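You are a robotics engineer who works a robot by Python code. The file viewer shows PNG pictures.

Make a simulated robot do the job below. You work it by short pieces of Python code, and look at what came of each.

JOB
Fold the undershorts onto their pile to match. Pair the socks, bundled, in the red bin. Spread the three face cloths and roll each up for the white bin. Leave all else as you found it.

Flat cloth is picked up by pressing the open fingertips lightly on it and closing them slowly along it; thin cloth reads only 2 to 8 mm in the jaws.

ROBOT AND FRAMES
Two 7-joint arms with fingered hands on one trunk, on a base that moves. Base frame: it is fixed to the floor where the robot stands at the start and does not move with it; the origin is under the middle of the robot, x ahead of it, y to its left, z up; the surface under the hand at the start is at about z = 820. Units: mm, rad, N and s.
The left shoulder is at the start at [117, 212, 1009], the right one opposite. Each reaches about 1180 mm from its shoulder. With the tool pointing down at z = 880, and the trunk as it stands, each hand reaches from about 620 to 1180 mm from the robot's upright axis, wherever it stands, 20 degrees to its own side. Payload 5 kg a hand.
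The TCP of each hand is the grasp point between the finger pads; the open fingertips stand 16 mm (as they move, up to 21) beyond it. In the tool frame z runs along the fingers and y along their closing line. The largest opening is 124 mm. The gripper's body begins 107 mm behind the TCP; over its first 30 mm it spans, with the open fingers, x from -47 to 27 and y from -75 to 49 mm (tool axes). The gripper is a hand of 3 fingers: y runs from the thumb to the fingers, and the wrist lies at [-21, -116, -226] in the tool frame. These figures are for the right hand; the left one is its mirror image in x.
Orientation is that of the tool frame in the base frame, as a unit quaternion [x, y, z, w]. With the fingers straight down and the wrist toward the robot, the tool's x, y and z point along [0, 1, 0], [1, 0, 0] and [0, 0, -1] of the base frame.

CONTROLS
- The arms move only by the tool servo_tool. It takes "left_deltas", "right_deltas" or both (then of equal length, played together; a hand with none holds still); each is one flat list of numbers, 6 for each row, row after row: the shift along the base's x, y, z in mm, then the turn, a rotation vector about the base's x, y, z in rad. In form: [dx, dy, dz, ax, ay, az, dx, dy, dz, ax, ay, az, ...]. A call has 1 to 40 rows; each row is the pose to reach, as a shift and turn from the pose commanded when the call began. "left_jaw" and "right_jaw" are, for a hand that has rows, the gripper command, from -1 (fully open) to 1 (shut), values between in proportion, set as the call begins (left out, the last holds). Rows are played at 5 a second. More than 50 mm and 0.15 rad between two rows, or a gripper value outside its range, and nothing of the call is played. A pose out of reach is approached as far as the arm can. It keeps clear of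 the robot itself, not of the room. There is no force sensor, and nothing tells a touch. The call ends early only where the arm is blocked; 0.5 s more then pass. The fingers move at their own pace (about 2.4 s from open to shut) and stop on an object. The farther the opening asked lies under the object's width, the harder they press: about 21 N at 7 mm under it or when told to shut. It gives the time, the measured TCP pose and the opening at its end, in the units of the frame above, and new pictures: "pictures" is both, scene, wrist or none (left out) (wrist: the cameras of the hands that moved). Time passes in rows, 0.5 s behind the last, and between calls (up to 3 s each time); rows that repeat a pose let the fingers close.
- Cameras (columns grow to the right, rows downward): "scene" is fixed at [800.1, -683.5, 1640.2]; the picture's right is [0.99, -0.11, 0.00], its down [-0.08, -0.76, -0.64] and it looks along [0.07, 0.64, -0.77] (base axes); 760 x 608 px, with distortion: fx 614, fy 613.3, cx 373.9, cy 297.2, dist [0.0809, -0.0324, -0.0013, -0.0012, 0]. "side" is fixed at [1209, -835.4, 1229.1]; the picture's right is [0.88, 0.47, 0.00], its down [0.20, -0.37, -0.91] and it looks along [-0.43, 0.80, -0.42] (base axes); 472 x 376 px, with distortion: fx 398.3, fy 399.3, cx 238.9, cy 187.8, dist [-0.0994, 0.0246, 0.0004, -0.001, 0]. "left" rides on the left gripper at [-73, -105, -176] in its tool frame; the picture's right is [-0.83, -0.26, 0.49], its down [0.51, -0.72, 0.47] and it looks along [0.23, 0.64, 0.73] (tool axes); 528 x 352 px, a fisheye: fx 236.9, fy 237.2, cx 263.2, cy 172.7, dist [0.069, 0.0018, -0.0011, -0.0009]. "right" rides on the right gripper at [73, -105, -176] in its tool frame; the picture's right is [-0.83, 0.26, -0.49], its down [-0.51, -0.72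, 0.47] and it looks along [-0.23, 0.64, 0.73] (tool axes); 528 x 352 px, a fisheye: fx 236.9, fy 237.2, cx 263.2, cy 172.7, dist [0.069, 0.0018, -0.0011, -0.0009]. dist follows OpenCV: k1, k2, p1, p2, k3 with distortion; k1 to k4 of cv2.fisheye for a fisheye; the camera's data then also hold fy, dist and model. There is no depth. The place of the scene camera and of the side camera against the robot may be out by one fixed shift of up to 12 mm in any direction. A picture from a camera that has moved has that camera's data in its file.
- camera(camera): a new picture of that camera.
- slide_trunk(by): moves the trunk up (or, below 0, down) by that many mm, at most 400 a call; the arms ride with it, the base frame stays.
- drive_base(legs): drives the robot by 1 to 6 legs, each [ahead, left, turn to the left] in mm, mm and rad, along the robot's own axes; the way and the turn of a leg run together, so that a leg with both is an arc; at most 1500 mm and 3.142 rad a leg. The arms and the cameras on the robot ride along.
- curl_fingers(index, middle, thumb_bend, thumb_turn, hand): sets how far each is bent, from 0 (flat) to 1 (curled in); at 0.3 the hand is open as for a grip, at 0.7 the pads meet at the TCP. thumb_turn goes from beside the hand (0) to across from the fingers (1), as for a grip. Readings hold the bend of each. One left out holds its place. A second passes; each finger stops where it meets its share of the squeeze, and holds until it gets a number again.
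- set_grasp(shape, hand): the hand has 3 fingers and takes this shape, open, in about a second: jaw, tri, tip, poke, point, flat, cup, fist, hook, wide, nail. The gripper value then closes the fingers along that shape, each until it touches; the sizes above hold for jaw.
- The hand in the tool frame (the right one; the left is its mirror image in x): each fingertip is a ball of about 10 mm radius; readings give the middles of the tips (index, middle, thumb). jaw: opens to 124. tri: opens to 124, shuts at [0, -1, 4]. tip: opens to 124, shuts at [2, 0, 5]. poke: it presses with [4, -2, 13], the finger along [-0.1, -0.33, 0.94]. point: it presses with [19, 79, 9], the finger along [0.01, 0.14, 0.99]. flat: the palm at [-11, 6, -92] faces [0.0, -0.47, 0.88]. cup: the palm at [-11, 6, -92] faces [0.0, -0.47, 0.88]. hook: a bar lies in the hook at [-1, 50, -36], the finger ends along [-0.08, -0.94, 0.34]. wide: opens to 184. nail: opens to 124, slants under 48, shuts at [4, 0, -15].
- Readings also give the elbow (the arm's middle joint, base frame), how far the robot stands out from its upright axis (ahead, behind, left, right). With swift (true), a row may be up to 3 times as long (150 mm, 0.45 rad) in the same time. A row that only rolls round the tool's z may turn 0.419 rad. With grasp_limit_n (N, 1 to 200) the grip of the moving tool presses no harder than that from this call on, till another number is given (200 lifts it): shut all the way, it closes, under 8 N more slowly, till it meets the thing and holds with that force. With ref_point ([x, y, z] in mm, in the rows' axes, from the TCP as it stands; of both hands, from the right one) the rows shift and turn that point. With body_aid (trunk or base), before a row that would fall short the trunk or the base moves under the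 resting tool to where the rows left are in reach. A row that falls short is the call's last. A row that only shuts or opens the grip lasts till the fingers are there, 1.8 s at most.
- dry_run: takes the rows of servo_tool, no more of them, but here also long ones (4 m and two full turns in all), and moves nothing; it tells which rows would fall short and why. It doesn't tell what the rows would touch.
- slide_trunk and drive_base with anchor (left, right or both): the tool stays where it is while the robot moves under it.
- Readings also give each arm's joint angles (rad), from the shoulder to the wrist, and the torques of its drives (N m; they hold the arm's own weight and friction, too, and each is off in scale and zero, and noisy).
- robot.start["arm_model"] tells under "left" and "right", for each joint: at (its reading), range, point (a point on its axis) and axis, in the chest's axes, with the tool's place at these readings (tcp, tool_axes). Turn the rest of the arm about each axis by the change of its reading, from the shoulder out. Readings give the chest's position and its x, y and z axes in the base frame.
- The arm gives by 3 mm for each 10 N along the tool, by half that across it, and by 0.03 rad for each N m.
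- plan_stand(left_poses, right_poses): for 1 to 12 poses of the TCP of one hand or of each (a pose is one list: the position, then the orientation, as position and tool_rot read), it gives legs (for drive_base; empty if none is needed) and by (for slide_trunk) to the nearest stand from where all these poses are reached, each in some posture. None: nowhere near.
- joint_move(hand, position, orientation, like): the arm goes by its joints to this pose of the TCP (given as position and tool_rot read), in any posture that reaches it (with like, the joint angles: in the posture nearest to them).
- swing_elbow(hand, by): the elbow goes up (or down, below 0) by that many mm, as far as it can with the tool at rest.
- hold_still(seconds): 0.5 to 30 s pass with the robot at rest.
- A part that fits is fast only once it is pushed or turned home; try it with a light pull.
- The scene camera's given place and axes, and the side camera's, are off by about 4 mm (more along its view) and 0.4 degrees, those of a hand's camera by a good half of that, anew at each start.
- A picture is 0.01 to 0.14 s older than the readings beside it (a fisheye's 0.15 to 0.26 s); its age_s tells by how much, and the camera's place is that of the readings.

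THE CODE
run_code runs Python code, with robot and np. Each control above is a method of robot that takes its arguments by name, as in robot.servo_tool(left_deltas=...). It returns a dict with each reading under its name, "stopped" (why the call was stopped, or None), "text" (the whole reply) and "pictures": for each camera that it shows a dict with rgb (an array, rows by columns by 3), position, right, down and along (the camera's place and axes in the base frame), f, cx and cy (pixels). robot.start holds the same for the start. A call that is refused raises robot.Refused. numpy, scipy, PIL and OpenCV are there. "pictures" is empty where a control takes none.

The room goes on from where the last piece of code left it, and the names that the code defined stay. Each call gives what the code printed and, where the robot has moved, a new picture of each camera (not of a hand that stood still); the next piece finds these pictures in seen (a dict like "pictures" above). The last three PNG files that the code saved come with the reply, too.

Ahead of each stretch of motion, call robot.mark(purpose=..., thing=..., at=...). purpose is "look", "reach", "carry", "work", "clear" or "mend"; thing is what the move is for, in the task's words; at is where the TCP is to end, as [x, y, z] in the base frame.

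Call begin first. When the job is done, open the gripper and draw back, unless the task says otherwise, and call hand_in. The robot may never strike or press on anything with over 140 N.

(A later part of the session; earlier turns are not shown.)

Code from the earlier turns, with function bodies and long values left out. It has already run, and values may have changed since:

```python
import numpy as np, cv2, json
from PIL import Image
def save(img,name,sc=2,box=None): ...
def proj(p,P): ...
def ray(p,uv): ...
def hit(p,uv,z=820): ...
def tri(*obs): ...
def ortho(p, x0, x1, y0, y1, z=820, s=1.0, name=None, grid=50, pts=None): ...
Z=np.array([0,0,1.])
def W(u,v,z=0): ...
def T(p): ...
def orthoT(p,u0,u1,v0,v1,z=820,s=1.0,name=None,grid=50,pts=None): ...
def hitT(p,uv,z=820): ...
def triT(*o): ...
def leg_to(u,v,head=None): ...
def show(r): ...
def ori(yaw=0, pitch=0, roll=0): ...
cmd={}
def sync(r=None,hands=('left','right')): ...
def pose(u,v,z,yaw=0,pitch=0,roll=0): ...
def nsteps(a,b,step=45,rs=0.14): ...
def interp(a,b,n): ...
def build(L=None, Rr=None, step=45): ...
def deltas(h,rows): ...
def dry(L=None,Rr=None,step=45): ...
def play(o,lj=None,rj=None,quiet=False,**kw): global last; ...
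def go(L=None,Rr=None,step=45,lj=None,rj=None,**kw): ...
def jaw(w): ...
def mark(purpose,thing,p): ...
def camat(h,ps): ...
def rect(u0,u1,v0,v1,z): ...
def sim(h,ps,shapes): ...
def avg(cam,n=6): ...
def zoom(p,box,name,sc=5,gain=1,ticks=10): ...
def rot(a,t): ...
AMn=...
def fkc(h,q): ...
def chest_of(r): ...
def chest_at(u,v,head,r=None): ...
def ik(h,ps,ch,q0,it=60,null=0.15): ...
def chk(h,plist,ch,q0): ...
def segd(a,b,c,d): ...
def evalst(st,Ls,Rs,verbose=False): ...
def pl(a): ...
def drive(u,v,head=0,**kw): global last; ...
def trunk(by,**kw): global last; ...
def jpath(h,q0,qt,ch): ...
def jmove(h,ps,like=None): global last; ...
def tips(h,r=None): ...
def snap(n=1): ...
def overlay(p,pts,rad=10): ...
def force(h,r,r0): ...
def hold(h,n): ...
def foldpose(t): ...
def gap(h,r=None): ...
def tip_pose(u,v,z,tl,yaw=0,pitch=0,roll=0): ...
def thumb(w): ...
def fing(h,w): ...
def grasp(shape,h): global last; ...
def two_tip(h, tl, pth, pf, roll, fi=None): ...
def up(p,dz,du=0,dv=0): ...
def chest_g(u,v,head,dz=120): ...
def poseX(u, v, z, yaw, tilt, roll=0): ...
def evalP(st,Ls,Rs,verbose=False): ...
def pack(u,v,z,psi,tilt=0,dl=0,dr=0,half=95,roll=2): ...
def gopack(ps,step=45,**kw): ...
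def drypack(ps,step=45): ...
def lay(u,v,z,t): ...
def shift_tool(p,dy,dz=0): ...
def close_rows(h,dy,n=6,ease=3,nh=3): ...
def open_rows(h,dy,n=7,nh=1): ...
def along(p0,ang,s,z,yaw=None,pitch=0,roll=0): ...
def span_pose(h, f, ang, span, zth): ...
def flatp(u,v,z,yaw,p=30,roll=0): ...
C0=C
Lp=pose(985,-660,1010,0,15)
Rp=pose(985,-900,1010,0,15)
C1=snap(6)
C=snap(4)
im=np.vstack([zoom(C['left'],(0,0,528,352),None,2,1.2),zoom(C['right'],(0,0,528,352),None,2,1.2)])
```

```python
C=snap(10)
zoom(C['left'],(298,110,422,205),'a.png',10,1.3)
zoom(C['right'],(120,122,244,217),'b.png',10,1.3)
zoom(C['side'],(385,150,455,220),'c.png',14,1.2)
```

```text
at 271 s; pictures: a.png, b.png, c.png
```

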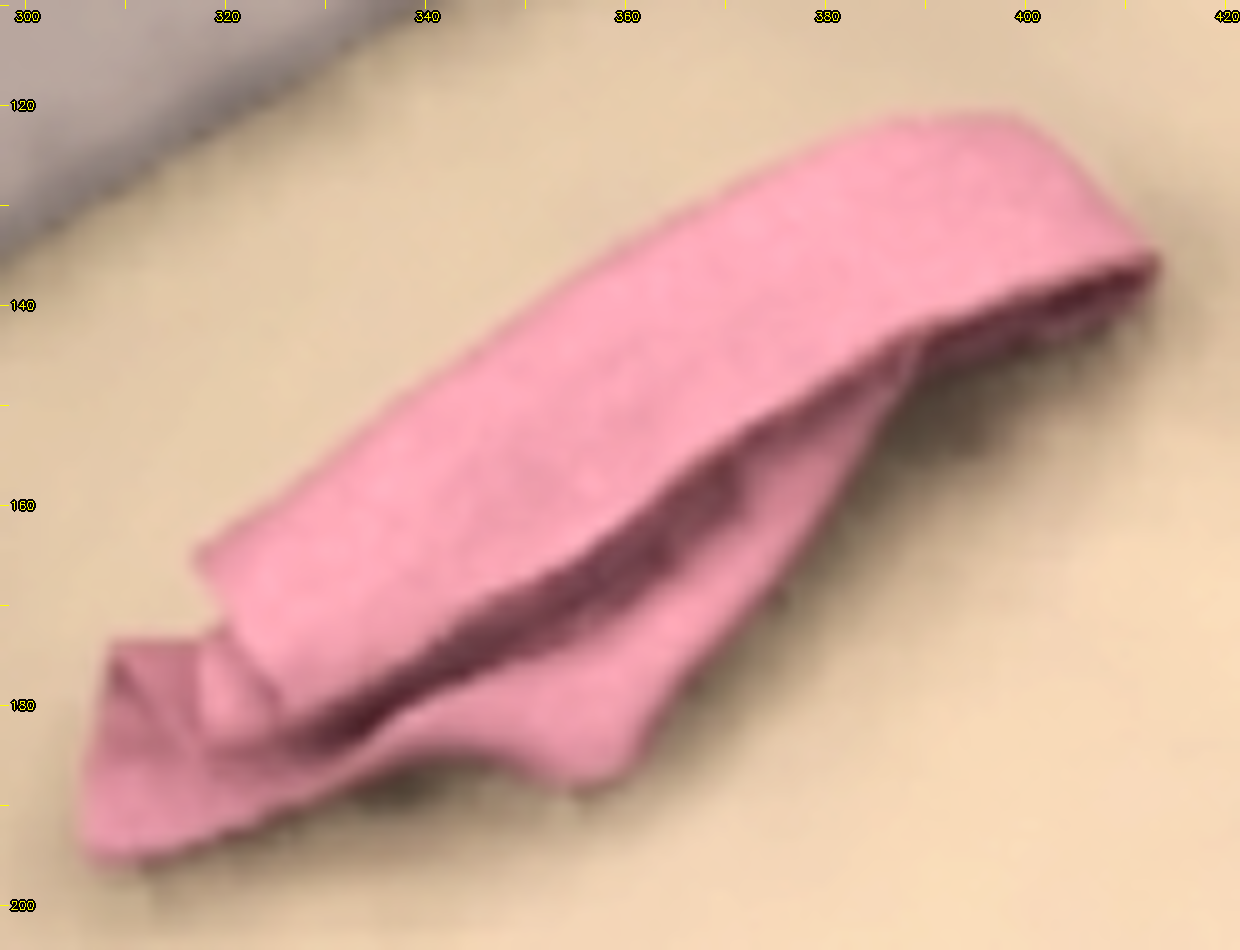

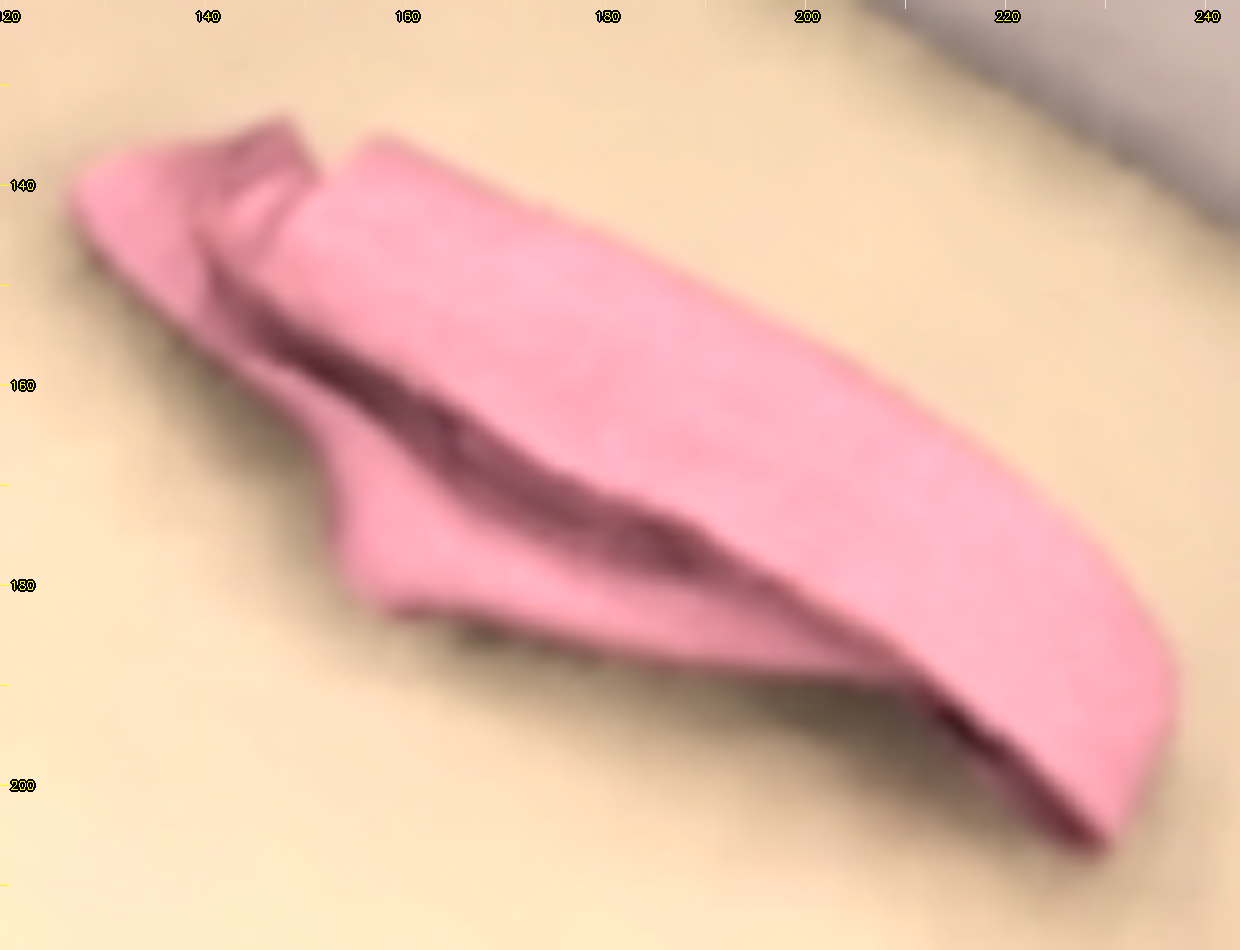

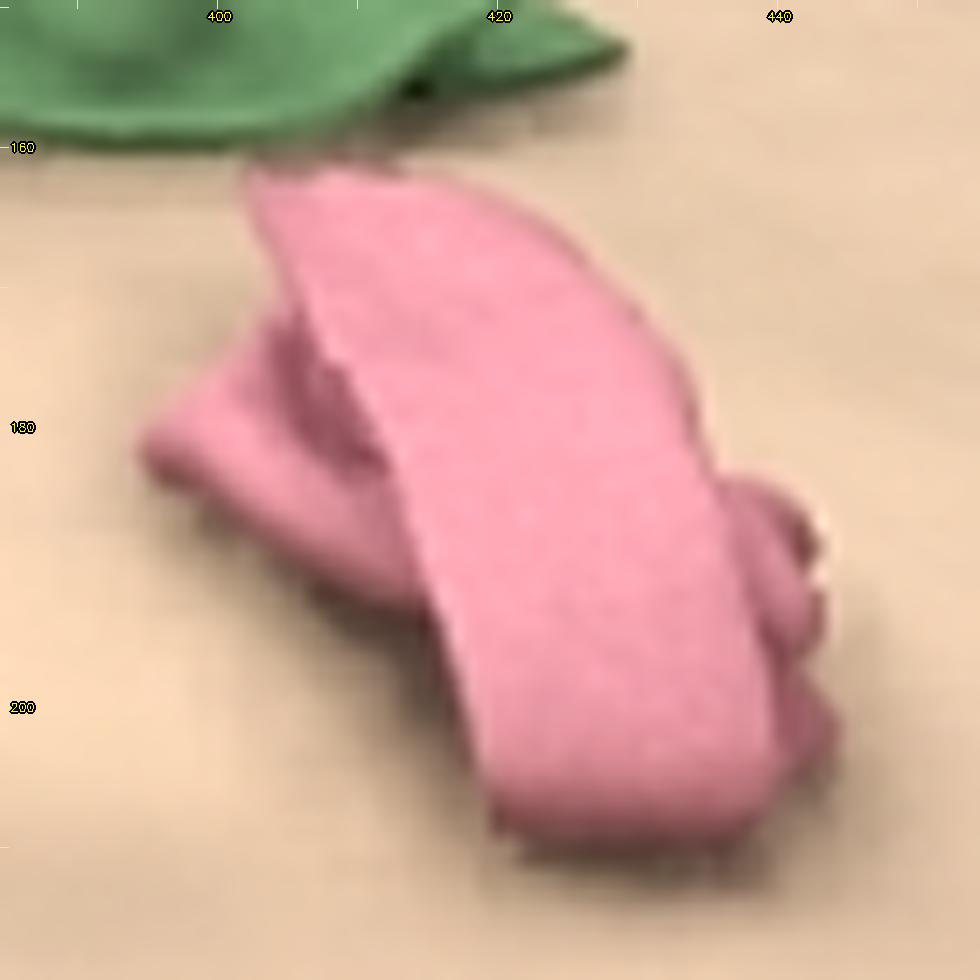

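```python
print('R end',triT((C['left'],(413,135)),(C['right'],(231,205.5)),(C['side'],(419.5,206)),(C0['scene'],(553,269))))
print('L end',triT((C['left'],(326,181)),(C['right'],(143,149)),(C['side'],(402,162)),(C0['scene'],(496,192))))
print('L far',triT((C['left'],(317,165)),(C['right'],(157,135.5)),(C0['scene'],(521,187))))
print('corner lo',triT((C['left'],(308.5,174)),(C['right'],(148,133)),(C0['scene'],(515,184))))
print('bulge',triT((C['left'],(357,187)),(C['right'],(155,181)),(C0['scene'],(496,224)),(C['side'],(395,182))))
print('L bulge',triT((C['left'],(307,195)),(C['right'],(127,141)),(C0['scene'],(492,187))))
def curve_match(pa,ptsa,pb,polyb):
    polyb=np.array(polyb,float); P=np.vstack([np.linspace(polyb[i],polyb[i+1],25) for i in range(len(polyb)-1)]); out=[]
    for a in ptsa:
        best=min(((lambda x:(sum(x[1]),x[0]))(tri((pa,a),(pb,tuple(b)))) for b in P),key=lambda t:t[0]); out.append(T(best[1]).round(0)); print(a,out[-1],round(best[0],1))
    return out
sidepoly=[(402,162),(405.5,170),(408,175),(412,182),(414.5,190),(417,198),(419.5,206)]
_=curve_match(C['left'],[(330,179.5),(340,174.5),(355,165.5),(370,153.5),(388,142),(400,138.5)],C['side'],sidepoly)
scpoly=[(496,192),(501,200),(507,206),(514,215),(523,223),(531,233),(538,243),(545,253),(553,269)]
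_=curve_match(C['left'],[(330,179.5),(340,174.5),(355,165.5),(370,153.5),(388,142),(400,138.5)],C0['scene'],scpoly)
```

```text
R end (array([1155.3, -324.3,  834.5]), [1.5, 3.8, 2.0, 3.4])
L end (array([1141.9, -134.8,  862.6]), [1.6, 2.0, 1.8, 4.1])
L far (array([1195.2, -134.8,  860.4]), [0.8, 0.9, 1.5])
corner lo (array([1198.4, -112.4,  849.7]), [2.1, 2.6, 1.5])
bulge (array([1124.6, -179.1,  825.3]), [0.6, 2.7, 4.0, 2.2])
L bulge (array([1160.7,  -91.2,  838. ]), [2.0, 2.3, 1.8])
(330, 179.5) [1149. -143.  852.] 0.0
(340, 174.5) [1152. -163.  848.] 0.0
(355, 165.5) [1153. -195.  848.] 0.0
(370, 153.5) [1143. -227.  863.] 0.0
(388, 142) [1145. -266.  862.] 0.0
(400, 138.5) [1149. -292.  851.] 0.2
(330, 179.5) [1148. -143.  853.] 0.0
(340, 174.5) [1156. -163.  844.] 0.2
(355, 165.5) [1163. -197.  838.] 0.0
(370, 153.5) [1149. -229.  857.] 0.0
(388, 142) [1142. -265.  865.] 0.0
(400, 138.5) [1150. -292.  850.] 0.0
at 271 s; pictures: none, as the robot has not moved
```

```python
gR=pose(1168,-280,860,12,42)
def back(p,d,dz=0): return (p[0]-p[1].apply([0,0,d])+Z*dz,p[1])
preL=pose(1085,-105,915,-22,42)
r=dry([preL,preL],[back(gR,45),gR])
mark('reach','pink face cloth',gR)
go([pose(1060,-95,940,-18,38),preL],[back(gR,50),gR],step=[35,12],lj=jaw(44),rj=jaw(40))
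print(np.array([T(x) for x in tips('right')]).round(0))
C=snap(4)
zoom(C['left'],(230,60,480,260),'a.png',5,1.3)
zoom(C['right'],(60,80,340,300),'b.png',4,1.3)
zoom(C['side'],(350,120,472,240),'c.png',8,1.2)
```

```text
every row is in reach
left fingertips at the last pose, as now bent (base frame): [[1099.0, 197.0, 933.0], [1101.0, 220.0, 933.0], [1047.0, 210.0, 887.0]]
right fingertips at the last pose, as now bent (base frame): [[1221.0, 85.0, 879.0], [1233.0, 63.0, 879.0], [1178.0, 51.0, 833.0]]
t 273.6 stop None base [ 187. -200.] 0.006
  left [1085.5 -105.9  913.6] w 43.6 j [1.904, 0.866, -1.499, 1.857, 0.038, -0.611, 1.417] elb [ 604.  350. 1045.]
  right [1167.2 -279.4  859. ] w 39.5 j [2.009, 0.67, -1.728, 1.614, -0.117, -0.747, 1.724] elb [ 673. -684. 1064.]
  err {'left': 1.7, 'right': 1.4}
[[1190. -266.  875.]
 [1194. -290.  874.]
 [1147. -284.  835.]]
at 274 s; pictures: scene, right, left, side, a.png, b.png, c.png
```

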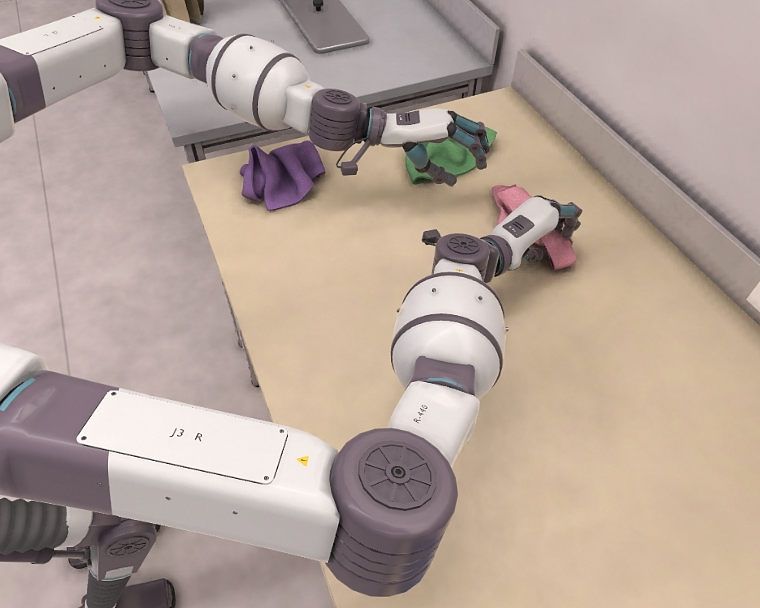

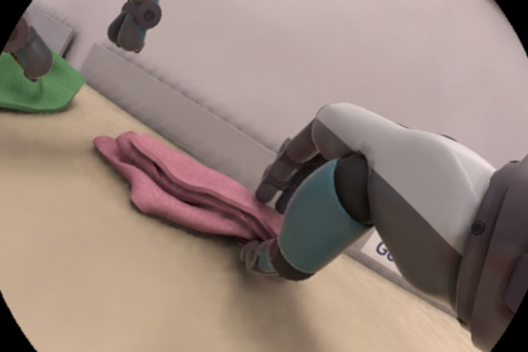

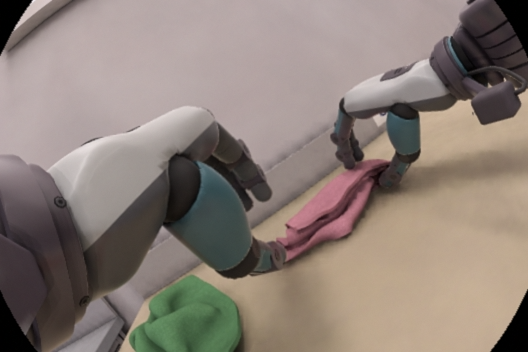

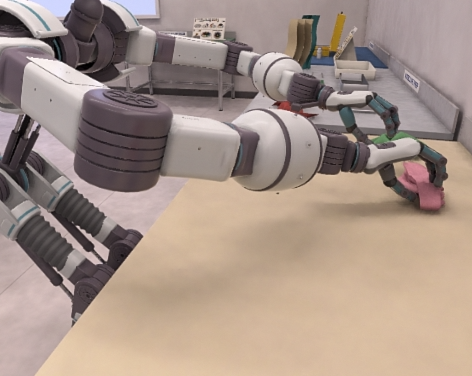

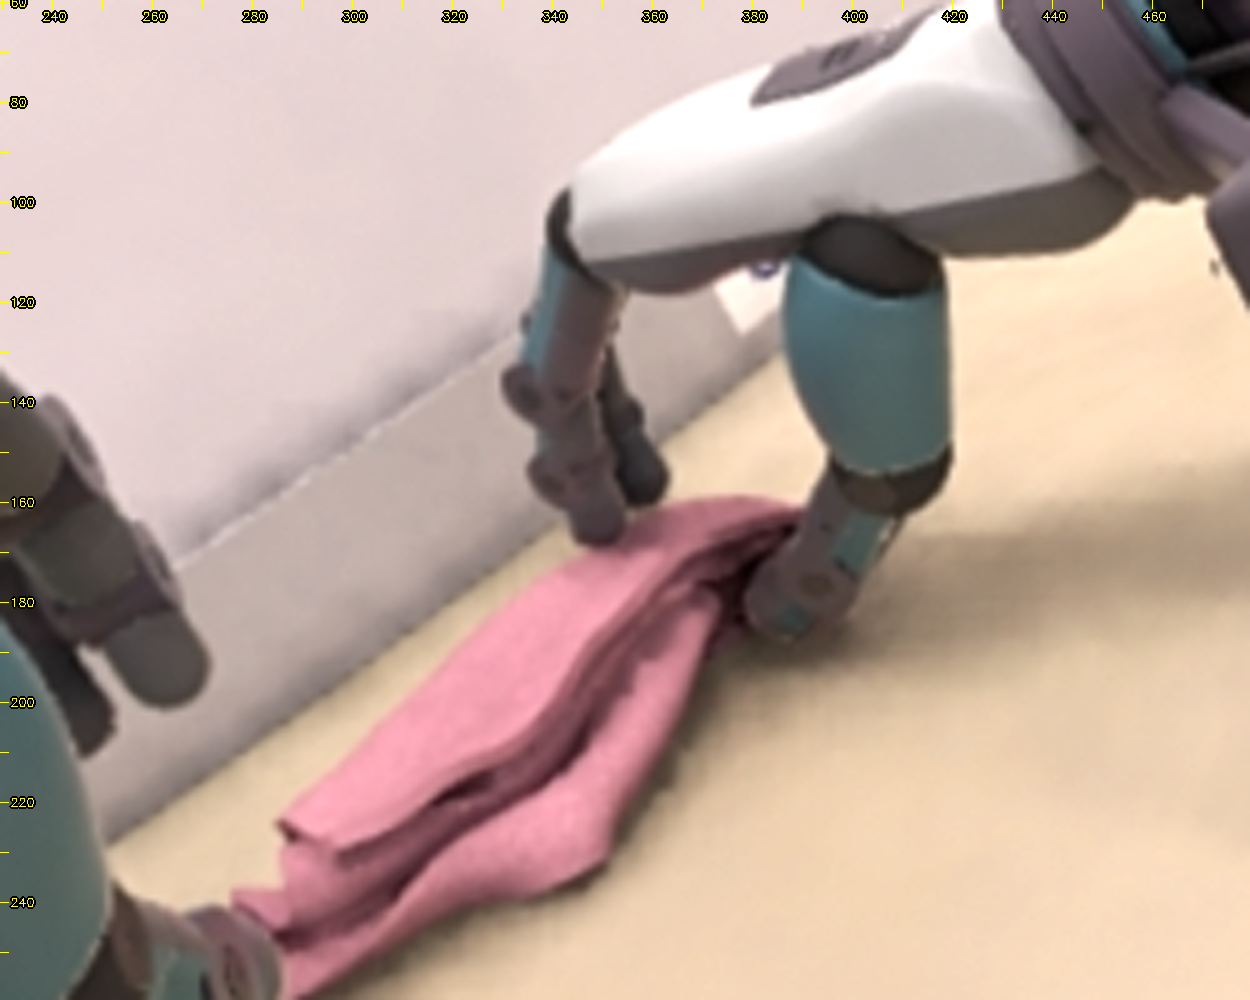

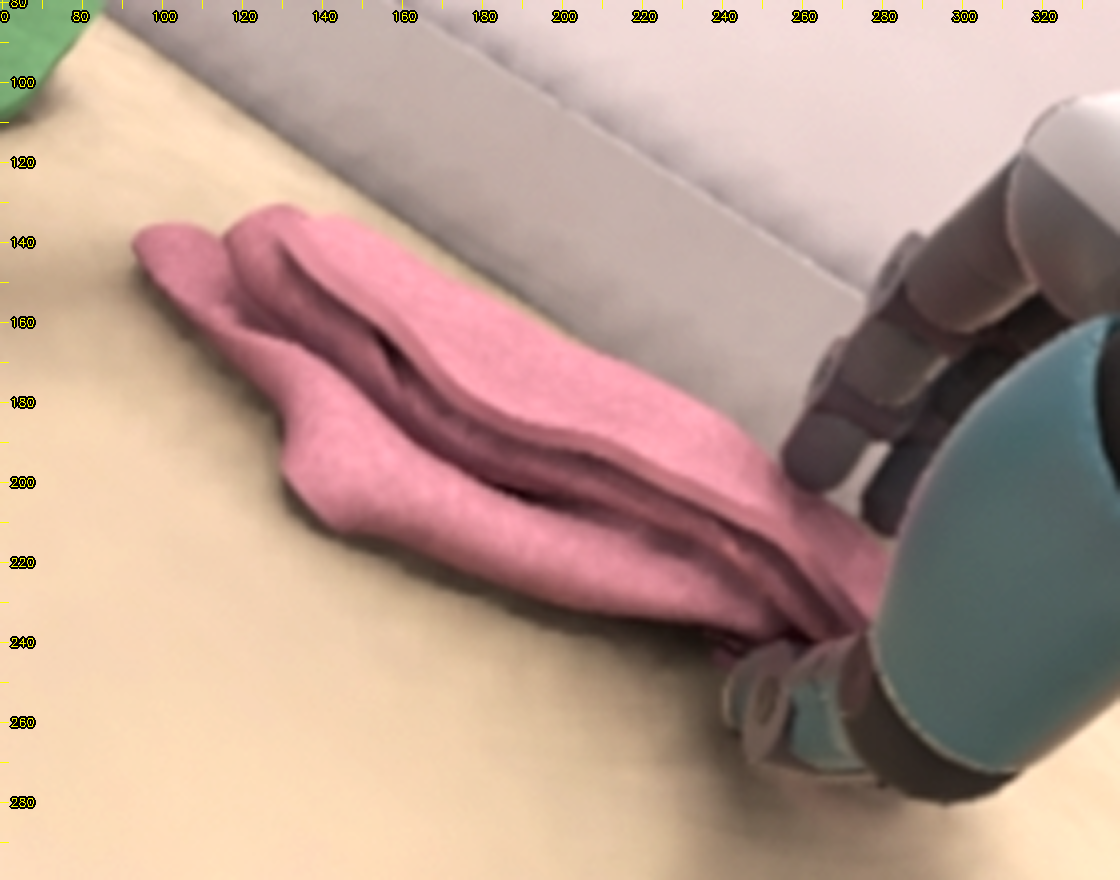

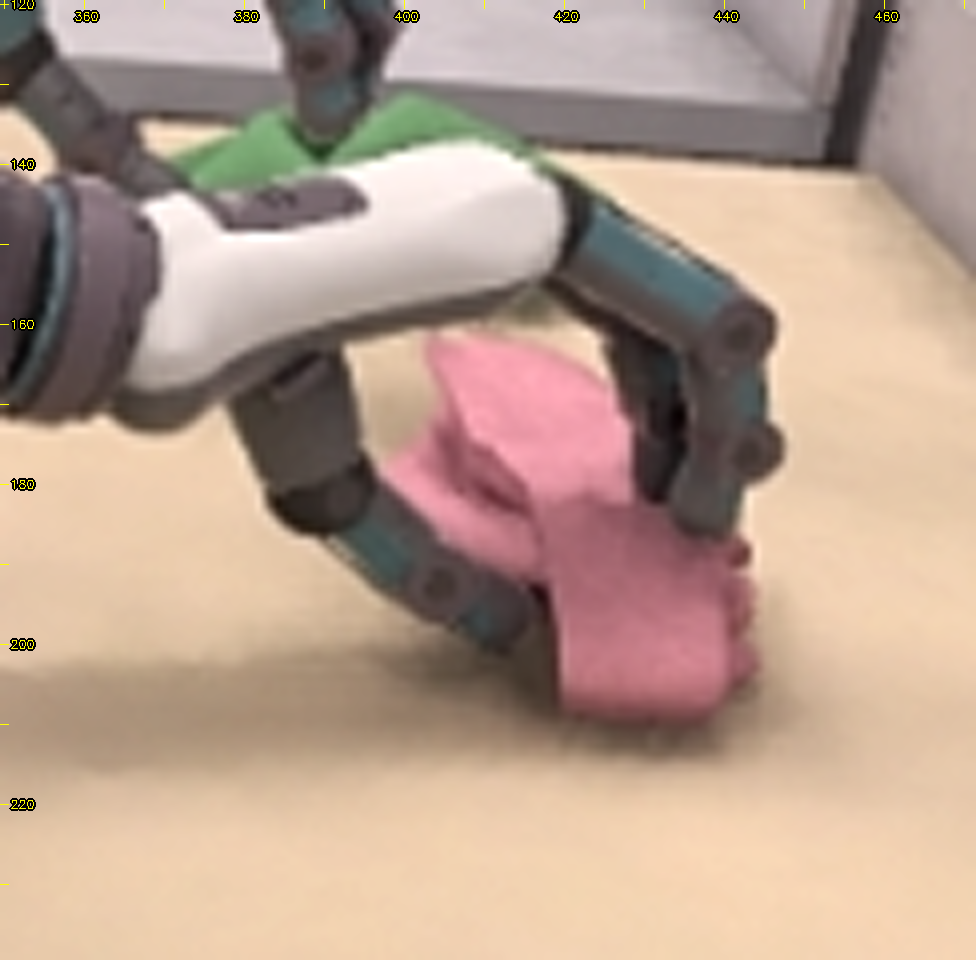

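```python
C=snap(12)
zoom(C['left'],(270,190,360,260),'a.png',13,1.4)
zoom(C['right'],(85,120,195,215),'b.png',11,1.4)
zoom(C['left'],(330,145,410,215),'c.png',13,1.6)
print(triT((C['left'],(297,229.5)),(C['side'],(402.5,162))))
print(triT((C['left'],(297,229.5)),(C['right'],(130,138))))
```

```text
(array([1144.3, -137.1,  862.3]), [0.4, 0.4])
(array([1151.5, -138.2,  859. ]), [0.2, 0.2])
at 274 s; pictures: a.png, b.png, c.png
```

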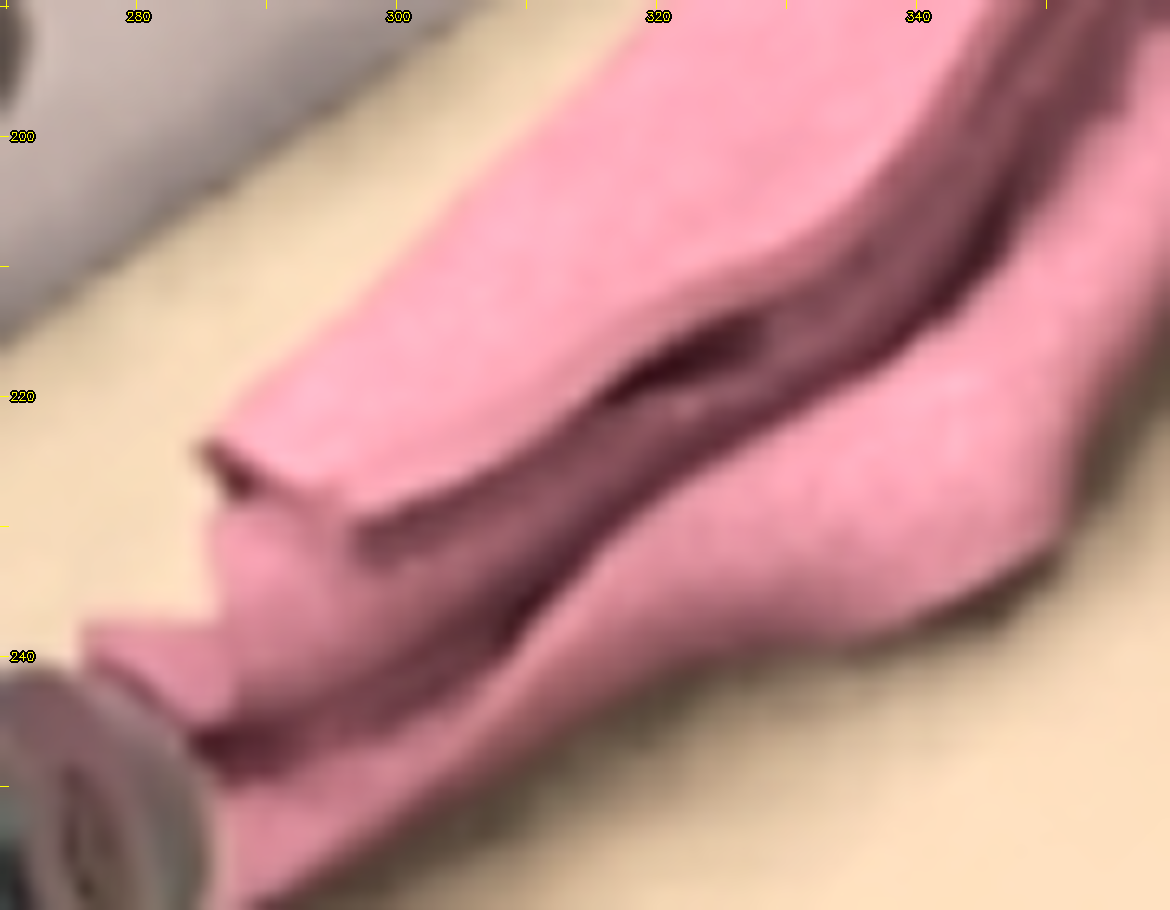

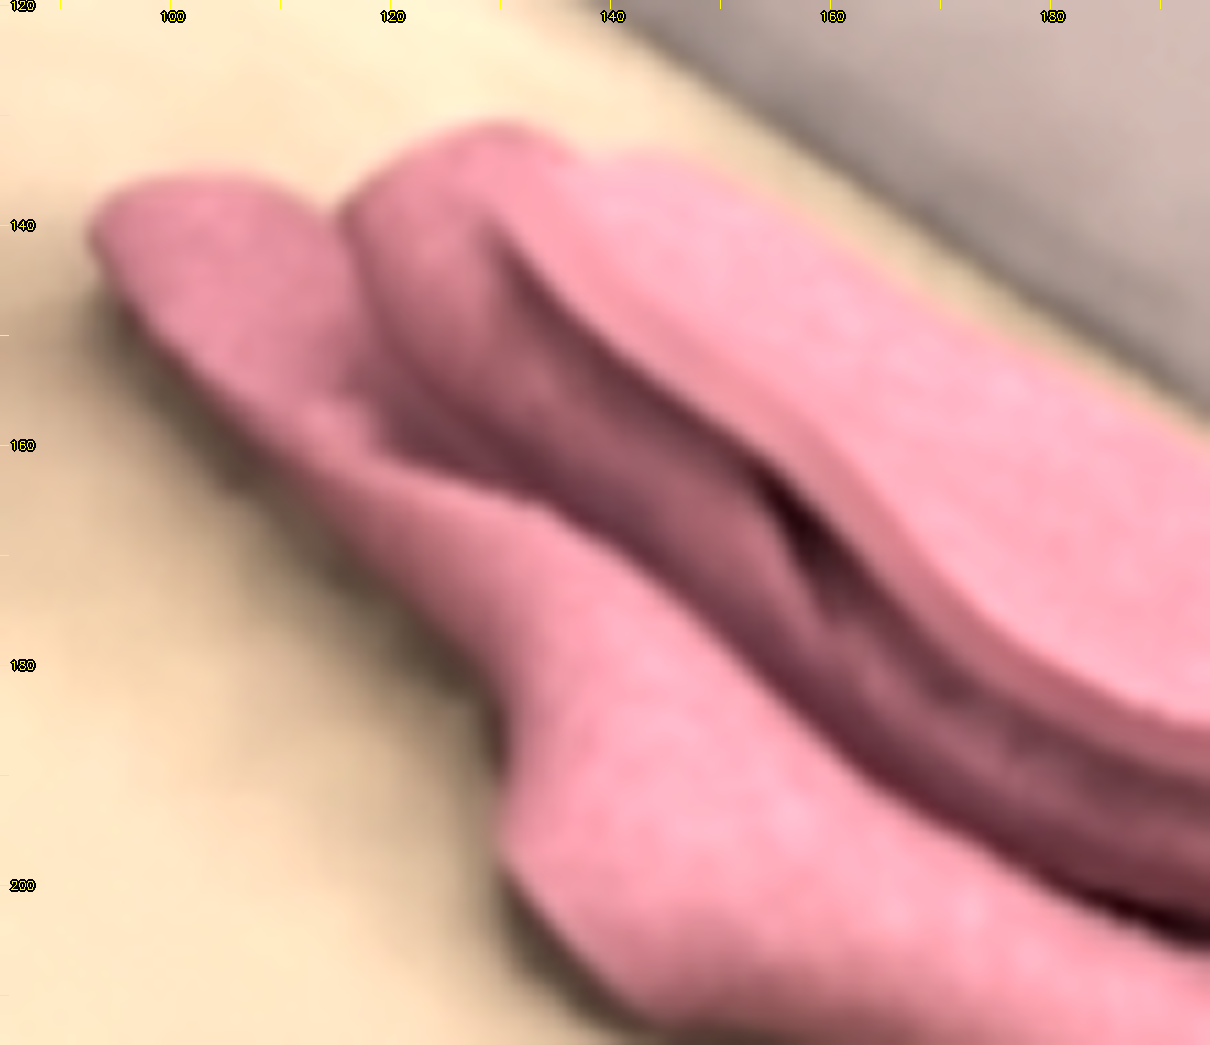

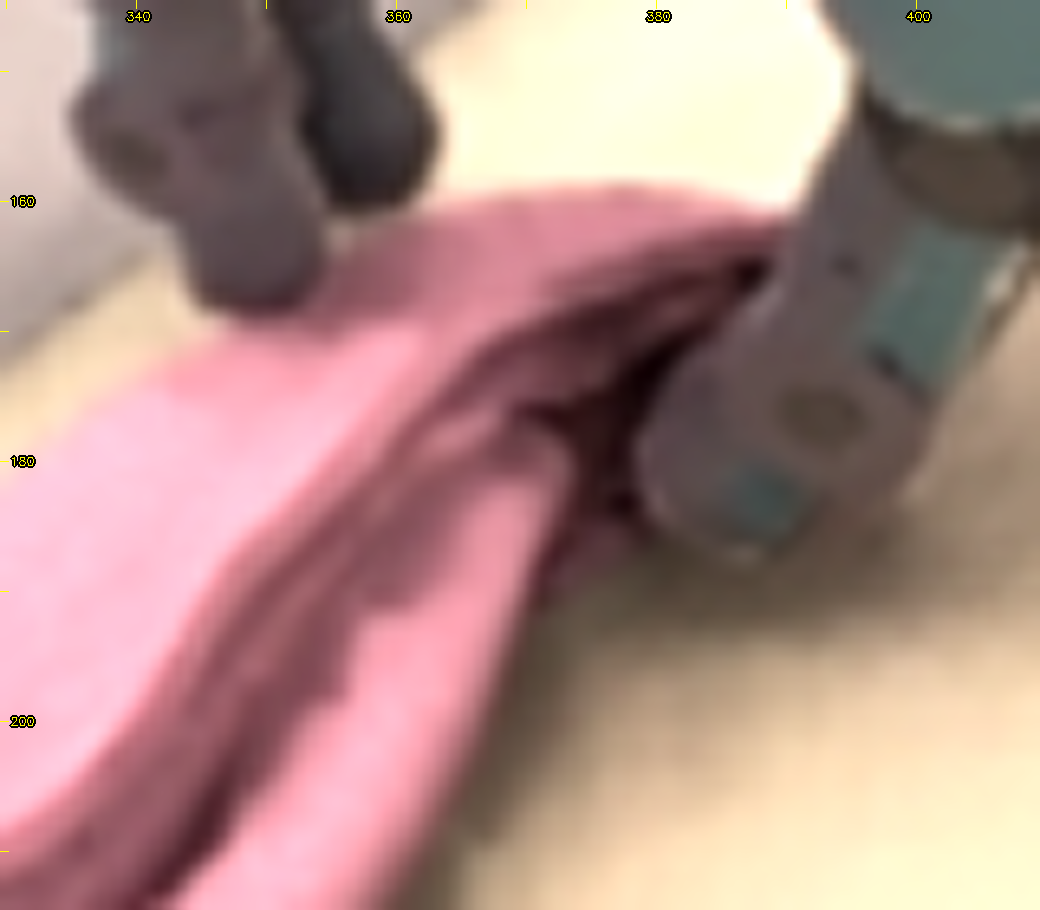

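```python
yl,pl=-22,45
tp=lambda u,v,z,w: tip_pose(u,v,z,thumb(w),yl,pl)
wl=[tp(1122,-143,852,44),tp(1145,-152,848,44),tp(1149,-153,863,44)]
rb=back(cmd['right'],45,10)
mark('reach','pink face cloth',wl[-1])
go(wl,[rb,rb,rb],step=[20,8,6])
print(np.array([T(x) for x in tips('left')]).round(0))
C=snap(6)
zoom(C['left'],(200,150,360,290),'a.png',7,1.4)
zoom(C['right'],(60,70,220,230),'b.png',7,1.4)
zoom(C['side'],(350,120,472,240),'c.png',8,1.2)
```

```text
t 276.4 stop None base [ 187. -200.] 0.006
  left [1169.3 -161.4  888.5] w 43.6 j [1.847, 0.661, -1.454, 1.585, -0.106, -0.531, 1.485] elb [ 660.  281. 1012.]
  right [1137.4 -285.8  902.1] w 39.5 j [2.073, 0.731, -1.737, 1.74, -0.04, -0.803, 1.677] elb [ 660. -705. 1088.]
  err {'left': 1.5, 'right': 1.8}
[[1190. -178.  906.]
 [1200. -157.  908.]
 [1150. -153.  862.]]
at 276 s; pictures: scene, right, left, side, a.png, b.png, c.png
```

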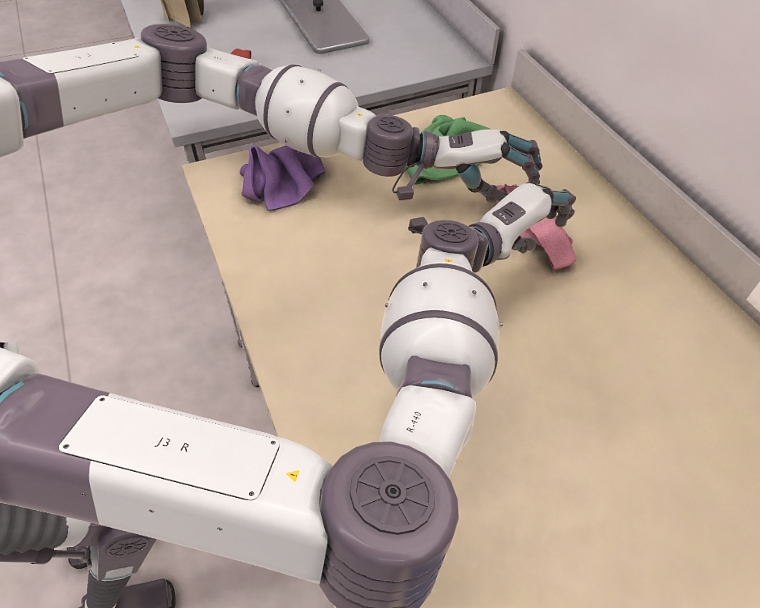

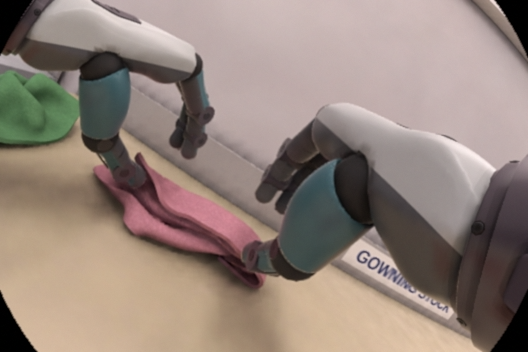

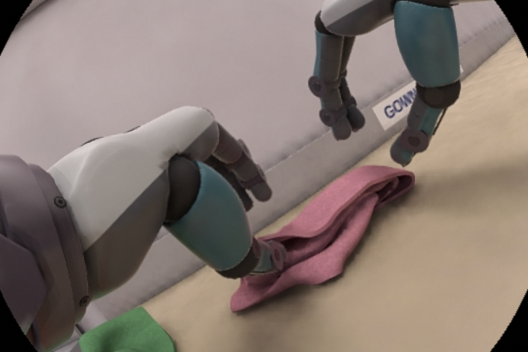

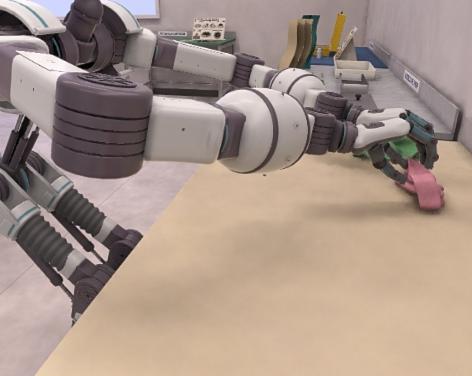

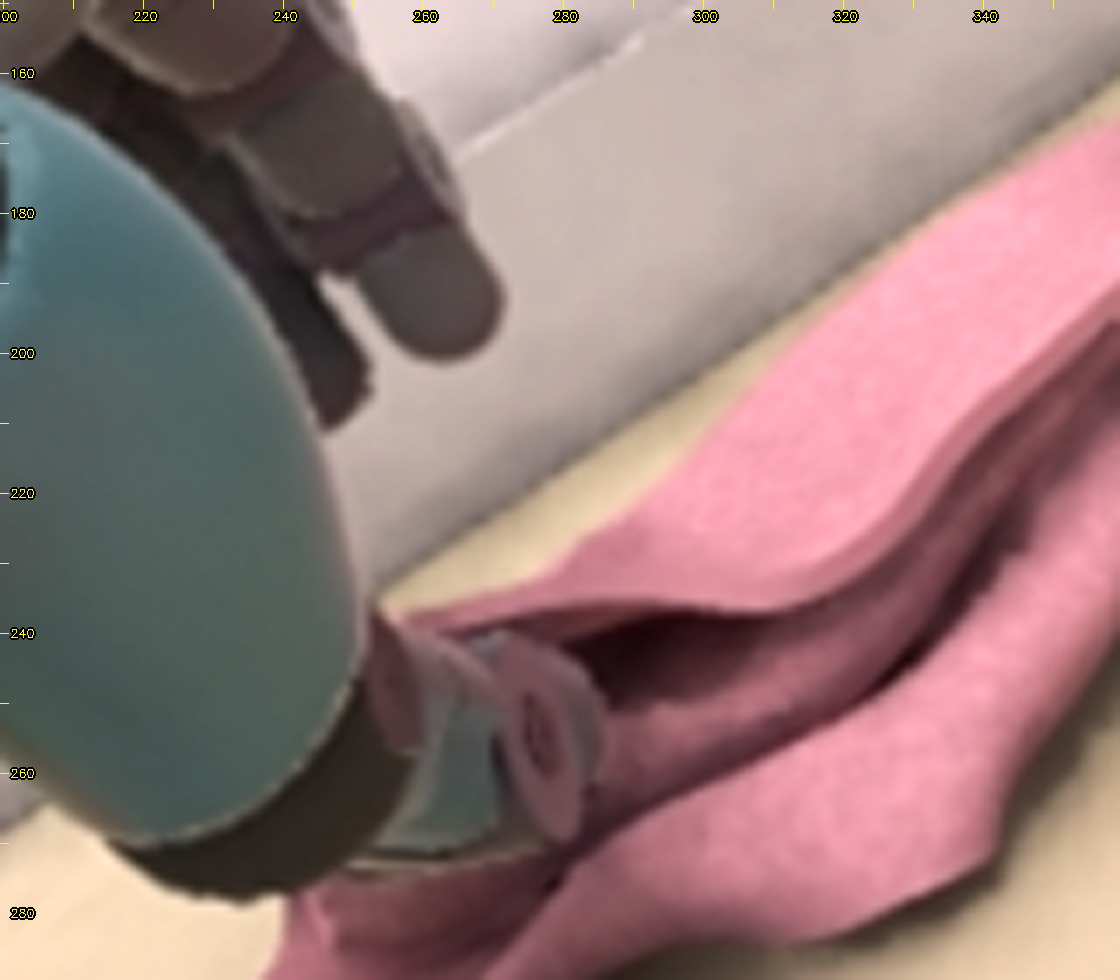

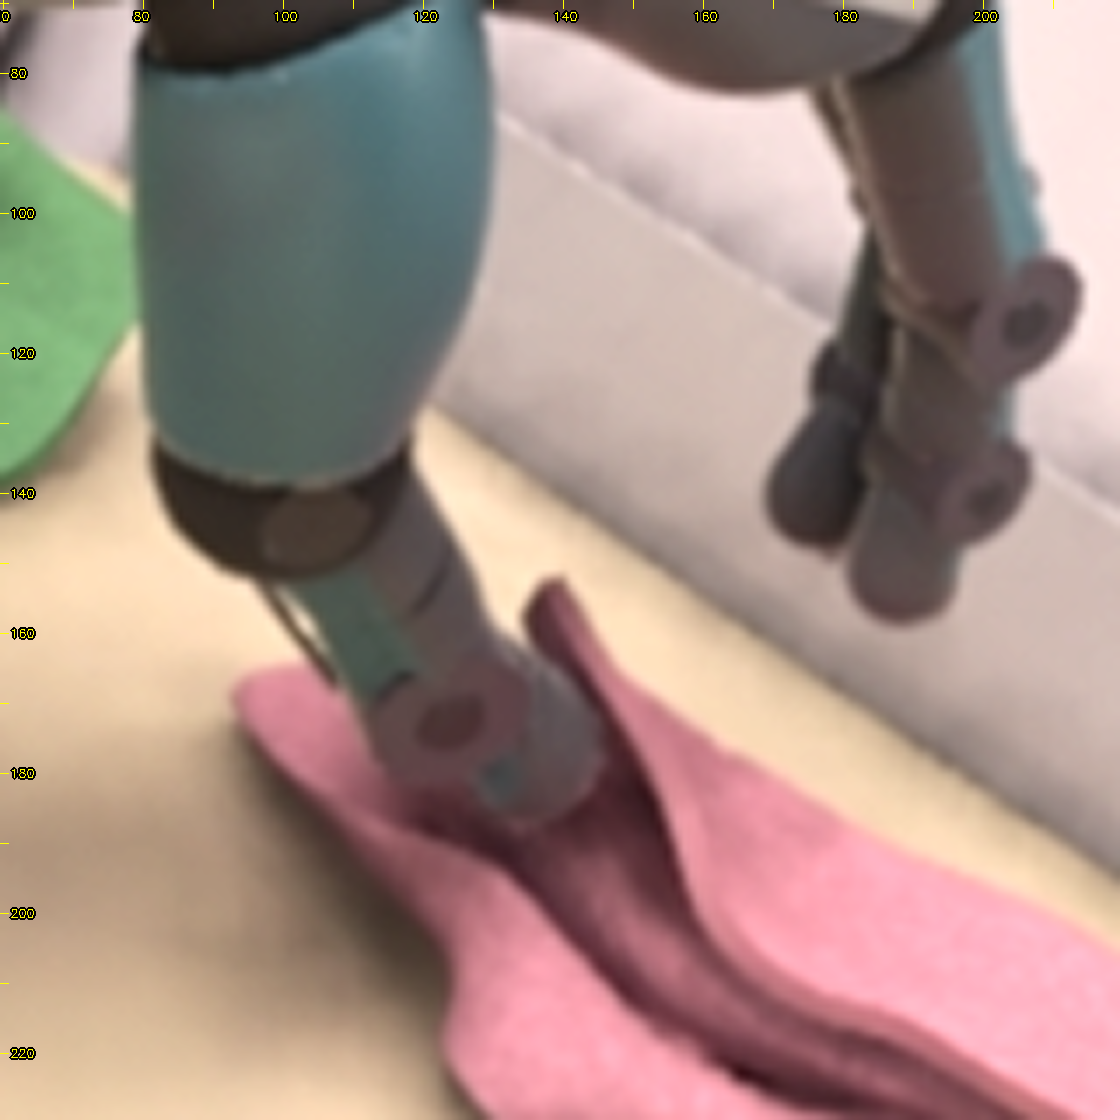

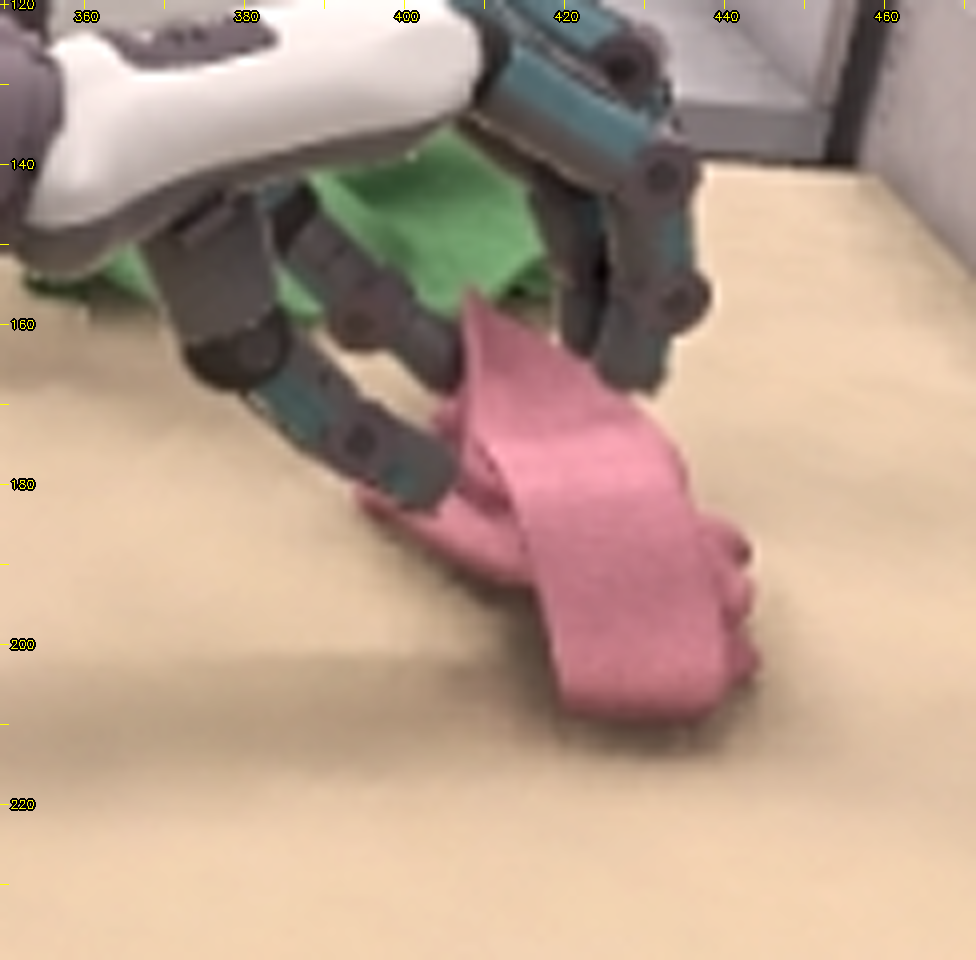

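```python
def pinch_still(h,tipc,yaw,pitch,w0,which='thumb',n=5,nh=2,roll=0,wend=2):
    # rows that keep one side's tip at tipc while closing from w0
    f=(thumb if which=='thumb' else (lambda w:fing(h,w)))
    rows=[tip_pose(*tipc,f(w0+(wend-w0)*(i+1)/n),yaw,pitch,roll) for i in range(n)]
    return rows+[rows[-1]]*nh
go([tip_pose(1166,-157,864,thumb(44),-22,35)],step=7,quiet=True)
play({'left':pinch_still('left',(1168,-157,865),-22,35,44,n=5,nh=3)},lj=1)
print(np.array([T(x) for x in tips('left')]).round(0),gap('left'))
C=snap(4)
zoom(C['left'],(200,150,360,290),'a.png',7,1.4)
zoom(C['right'],(60,70,220,230),'b.png',7,1.4)
```

```text
t 279.8 stop None base [ 187. -200.] 0.006
  left [1176.9 -160.1  874.7] w 0.2 j [2.023, 0.632, -1.646, 1.527, 0.229, -0.525, 1.358] elb [ 679.  268. 1066.]
  right [1137.4 -285.8  902.1] w 39.5 j [2.073, 0.731, -1.737, 1.74, -0.04, -0.803, 1.677] elb [ 660. -705. 1088.]
  err {'left': 1.7}
[[1180. -170.  872.]
 [1188. -149.  873.]
 [1168. -156.  863.]] [21.4 23.7]
at 281 s; pictures: scene, left, side, a.png, b.png
```

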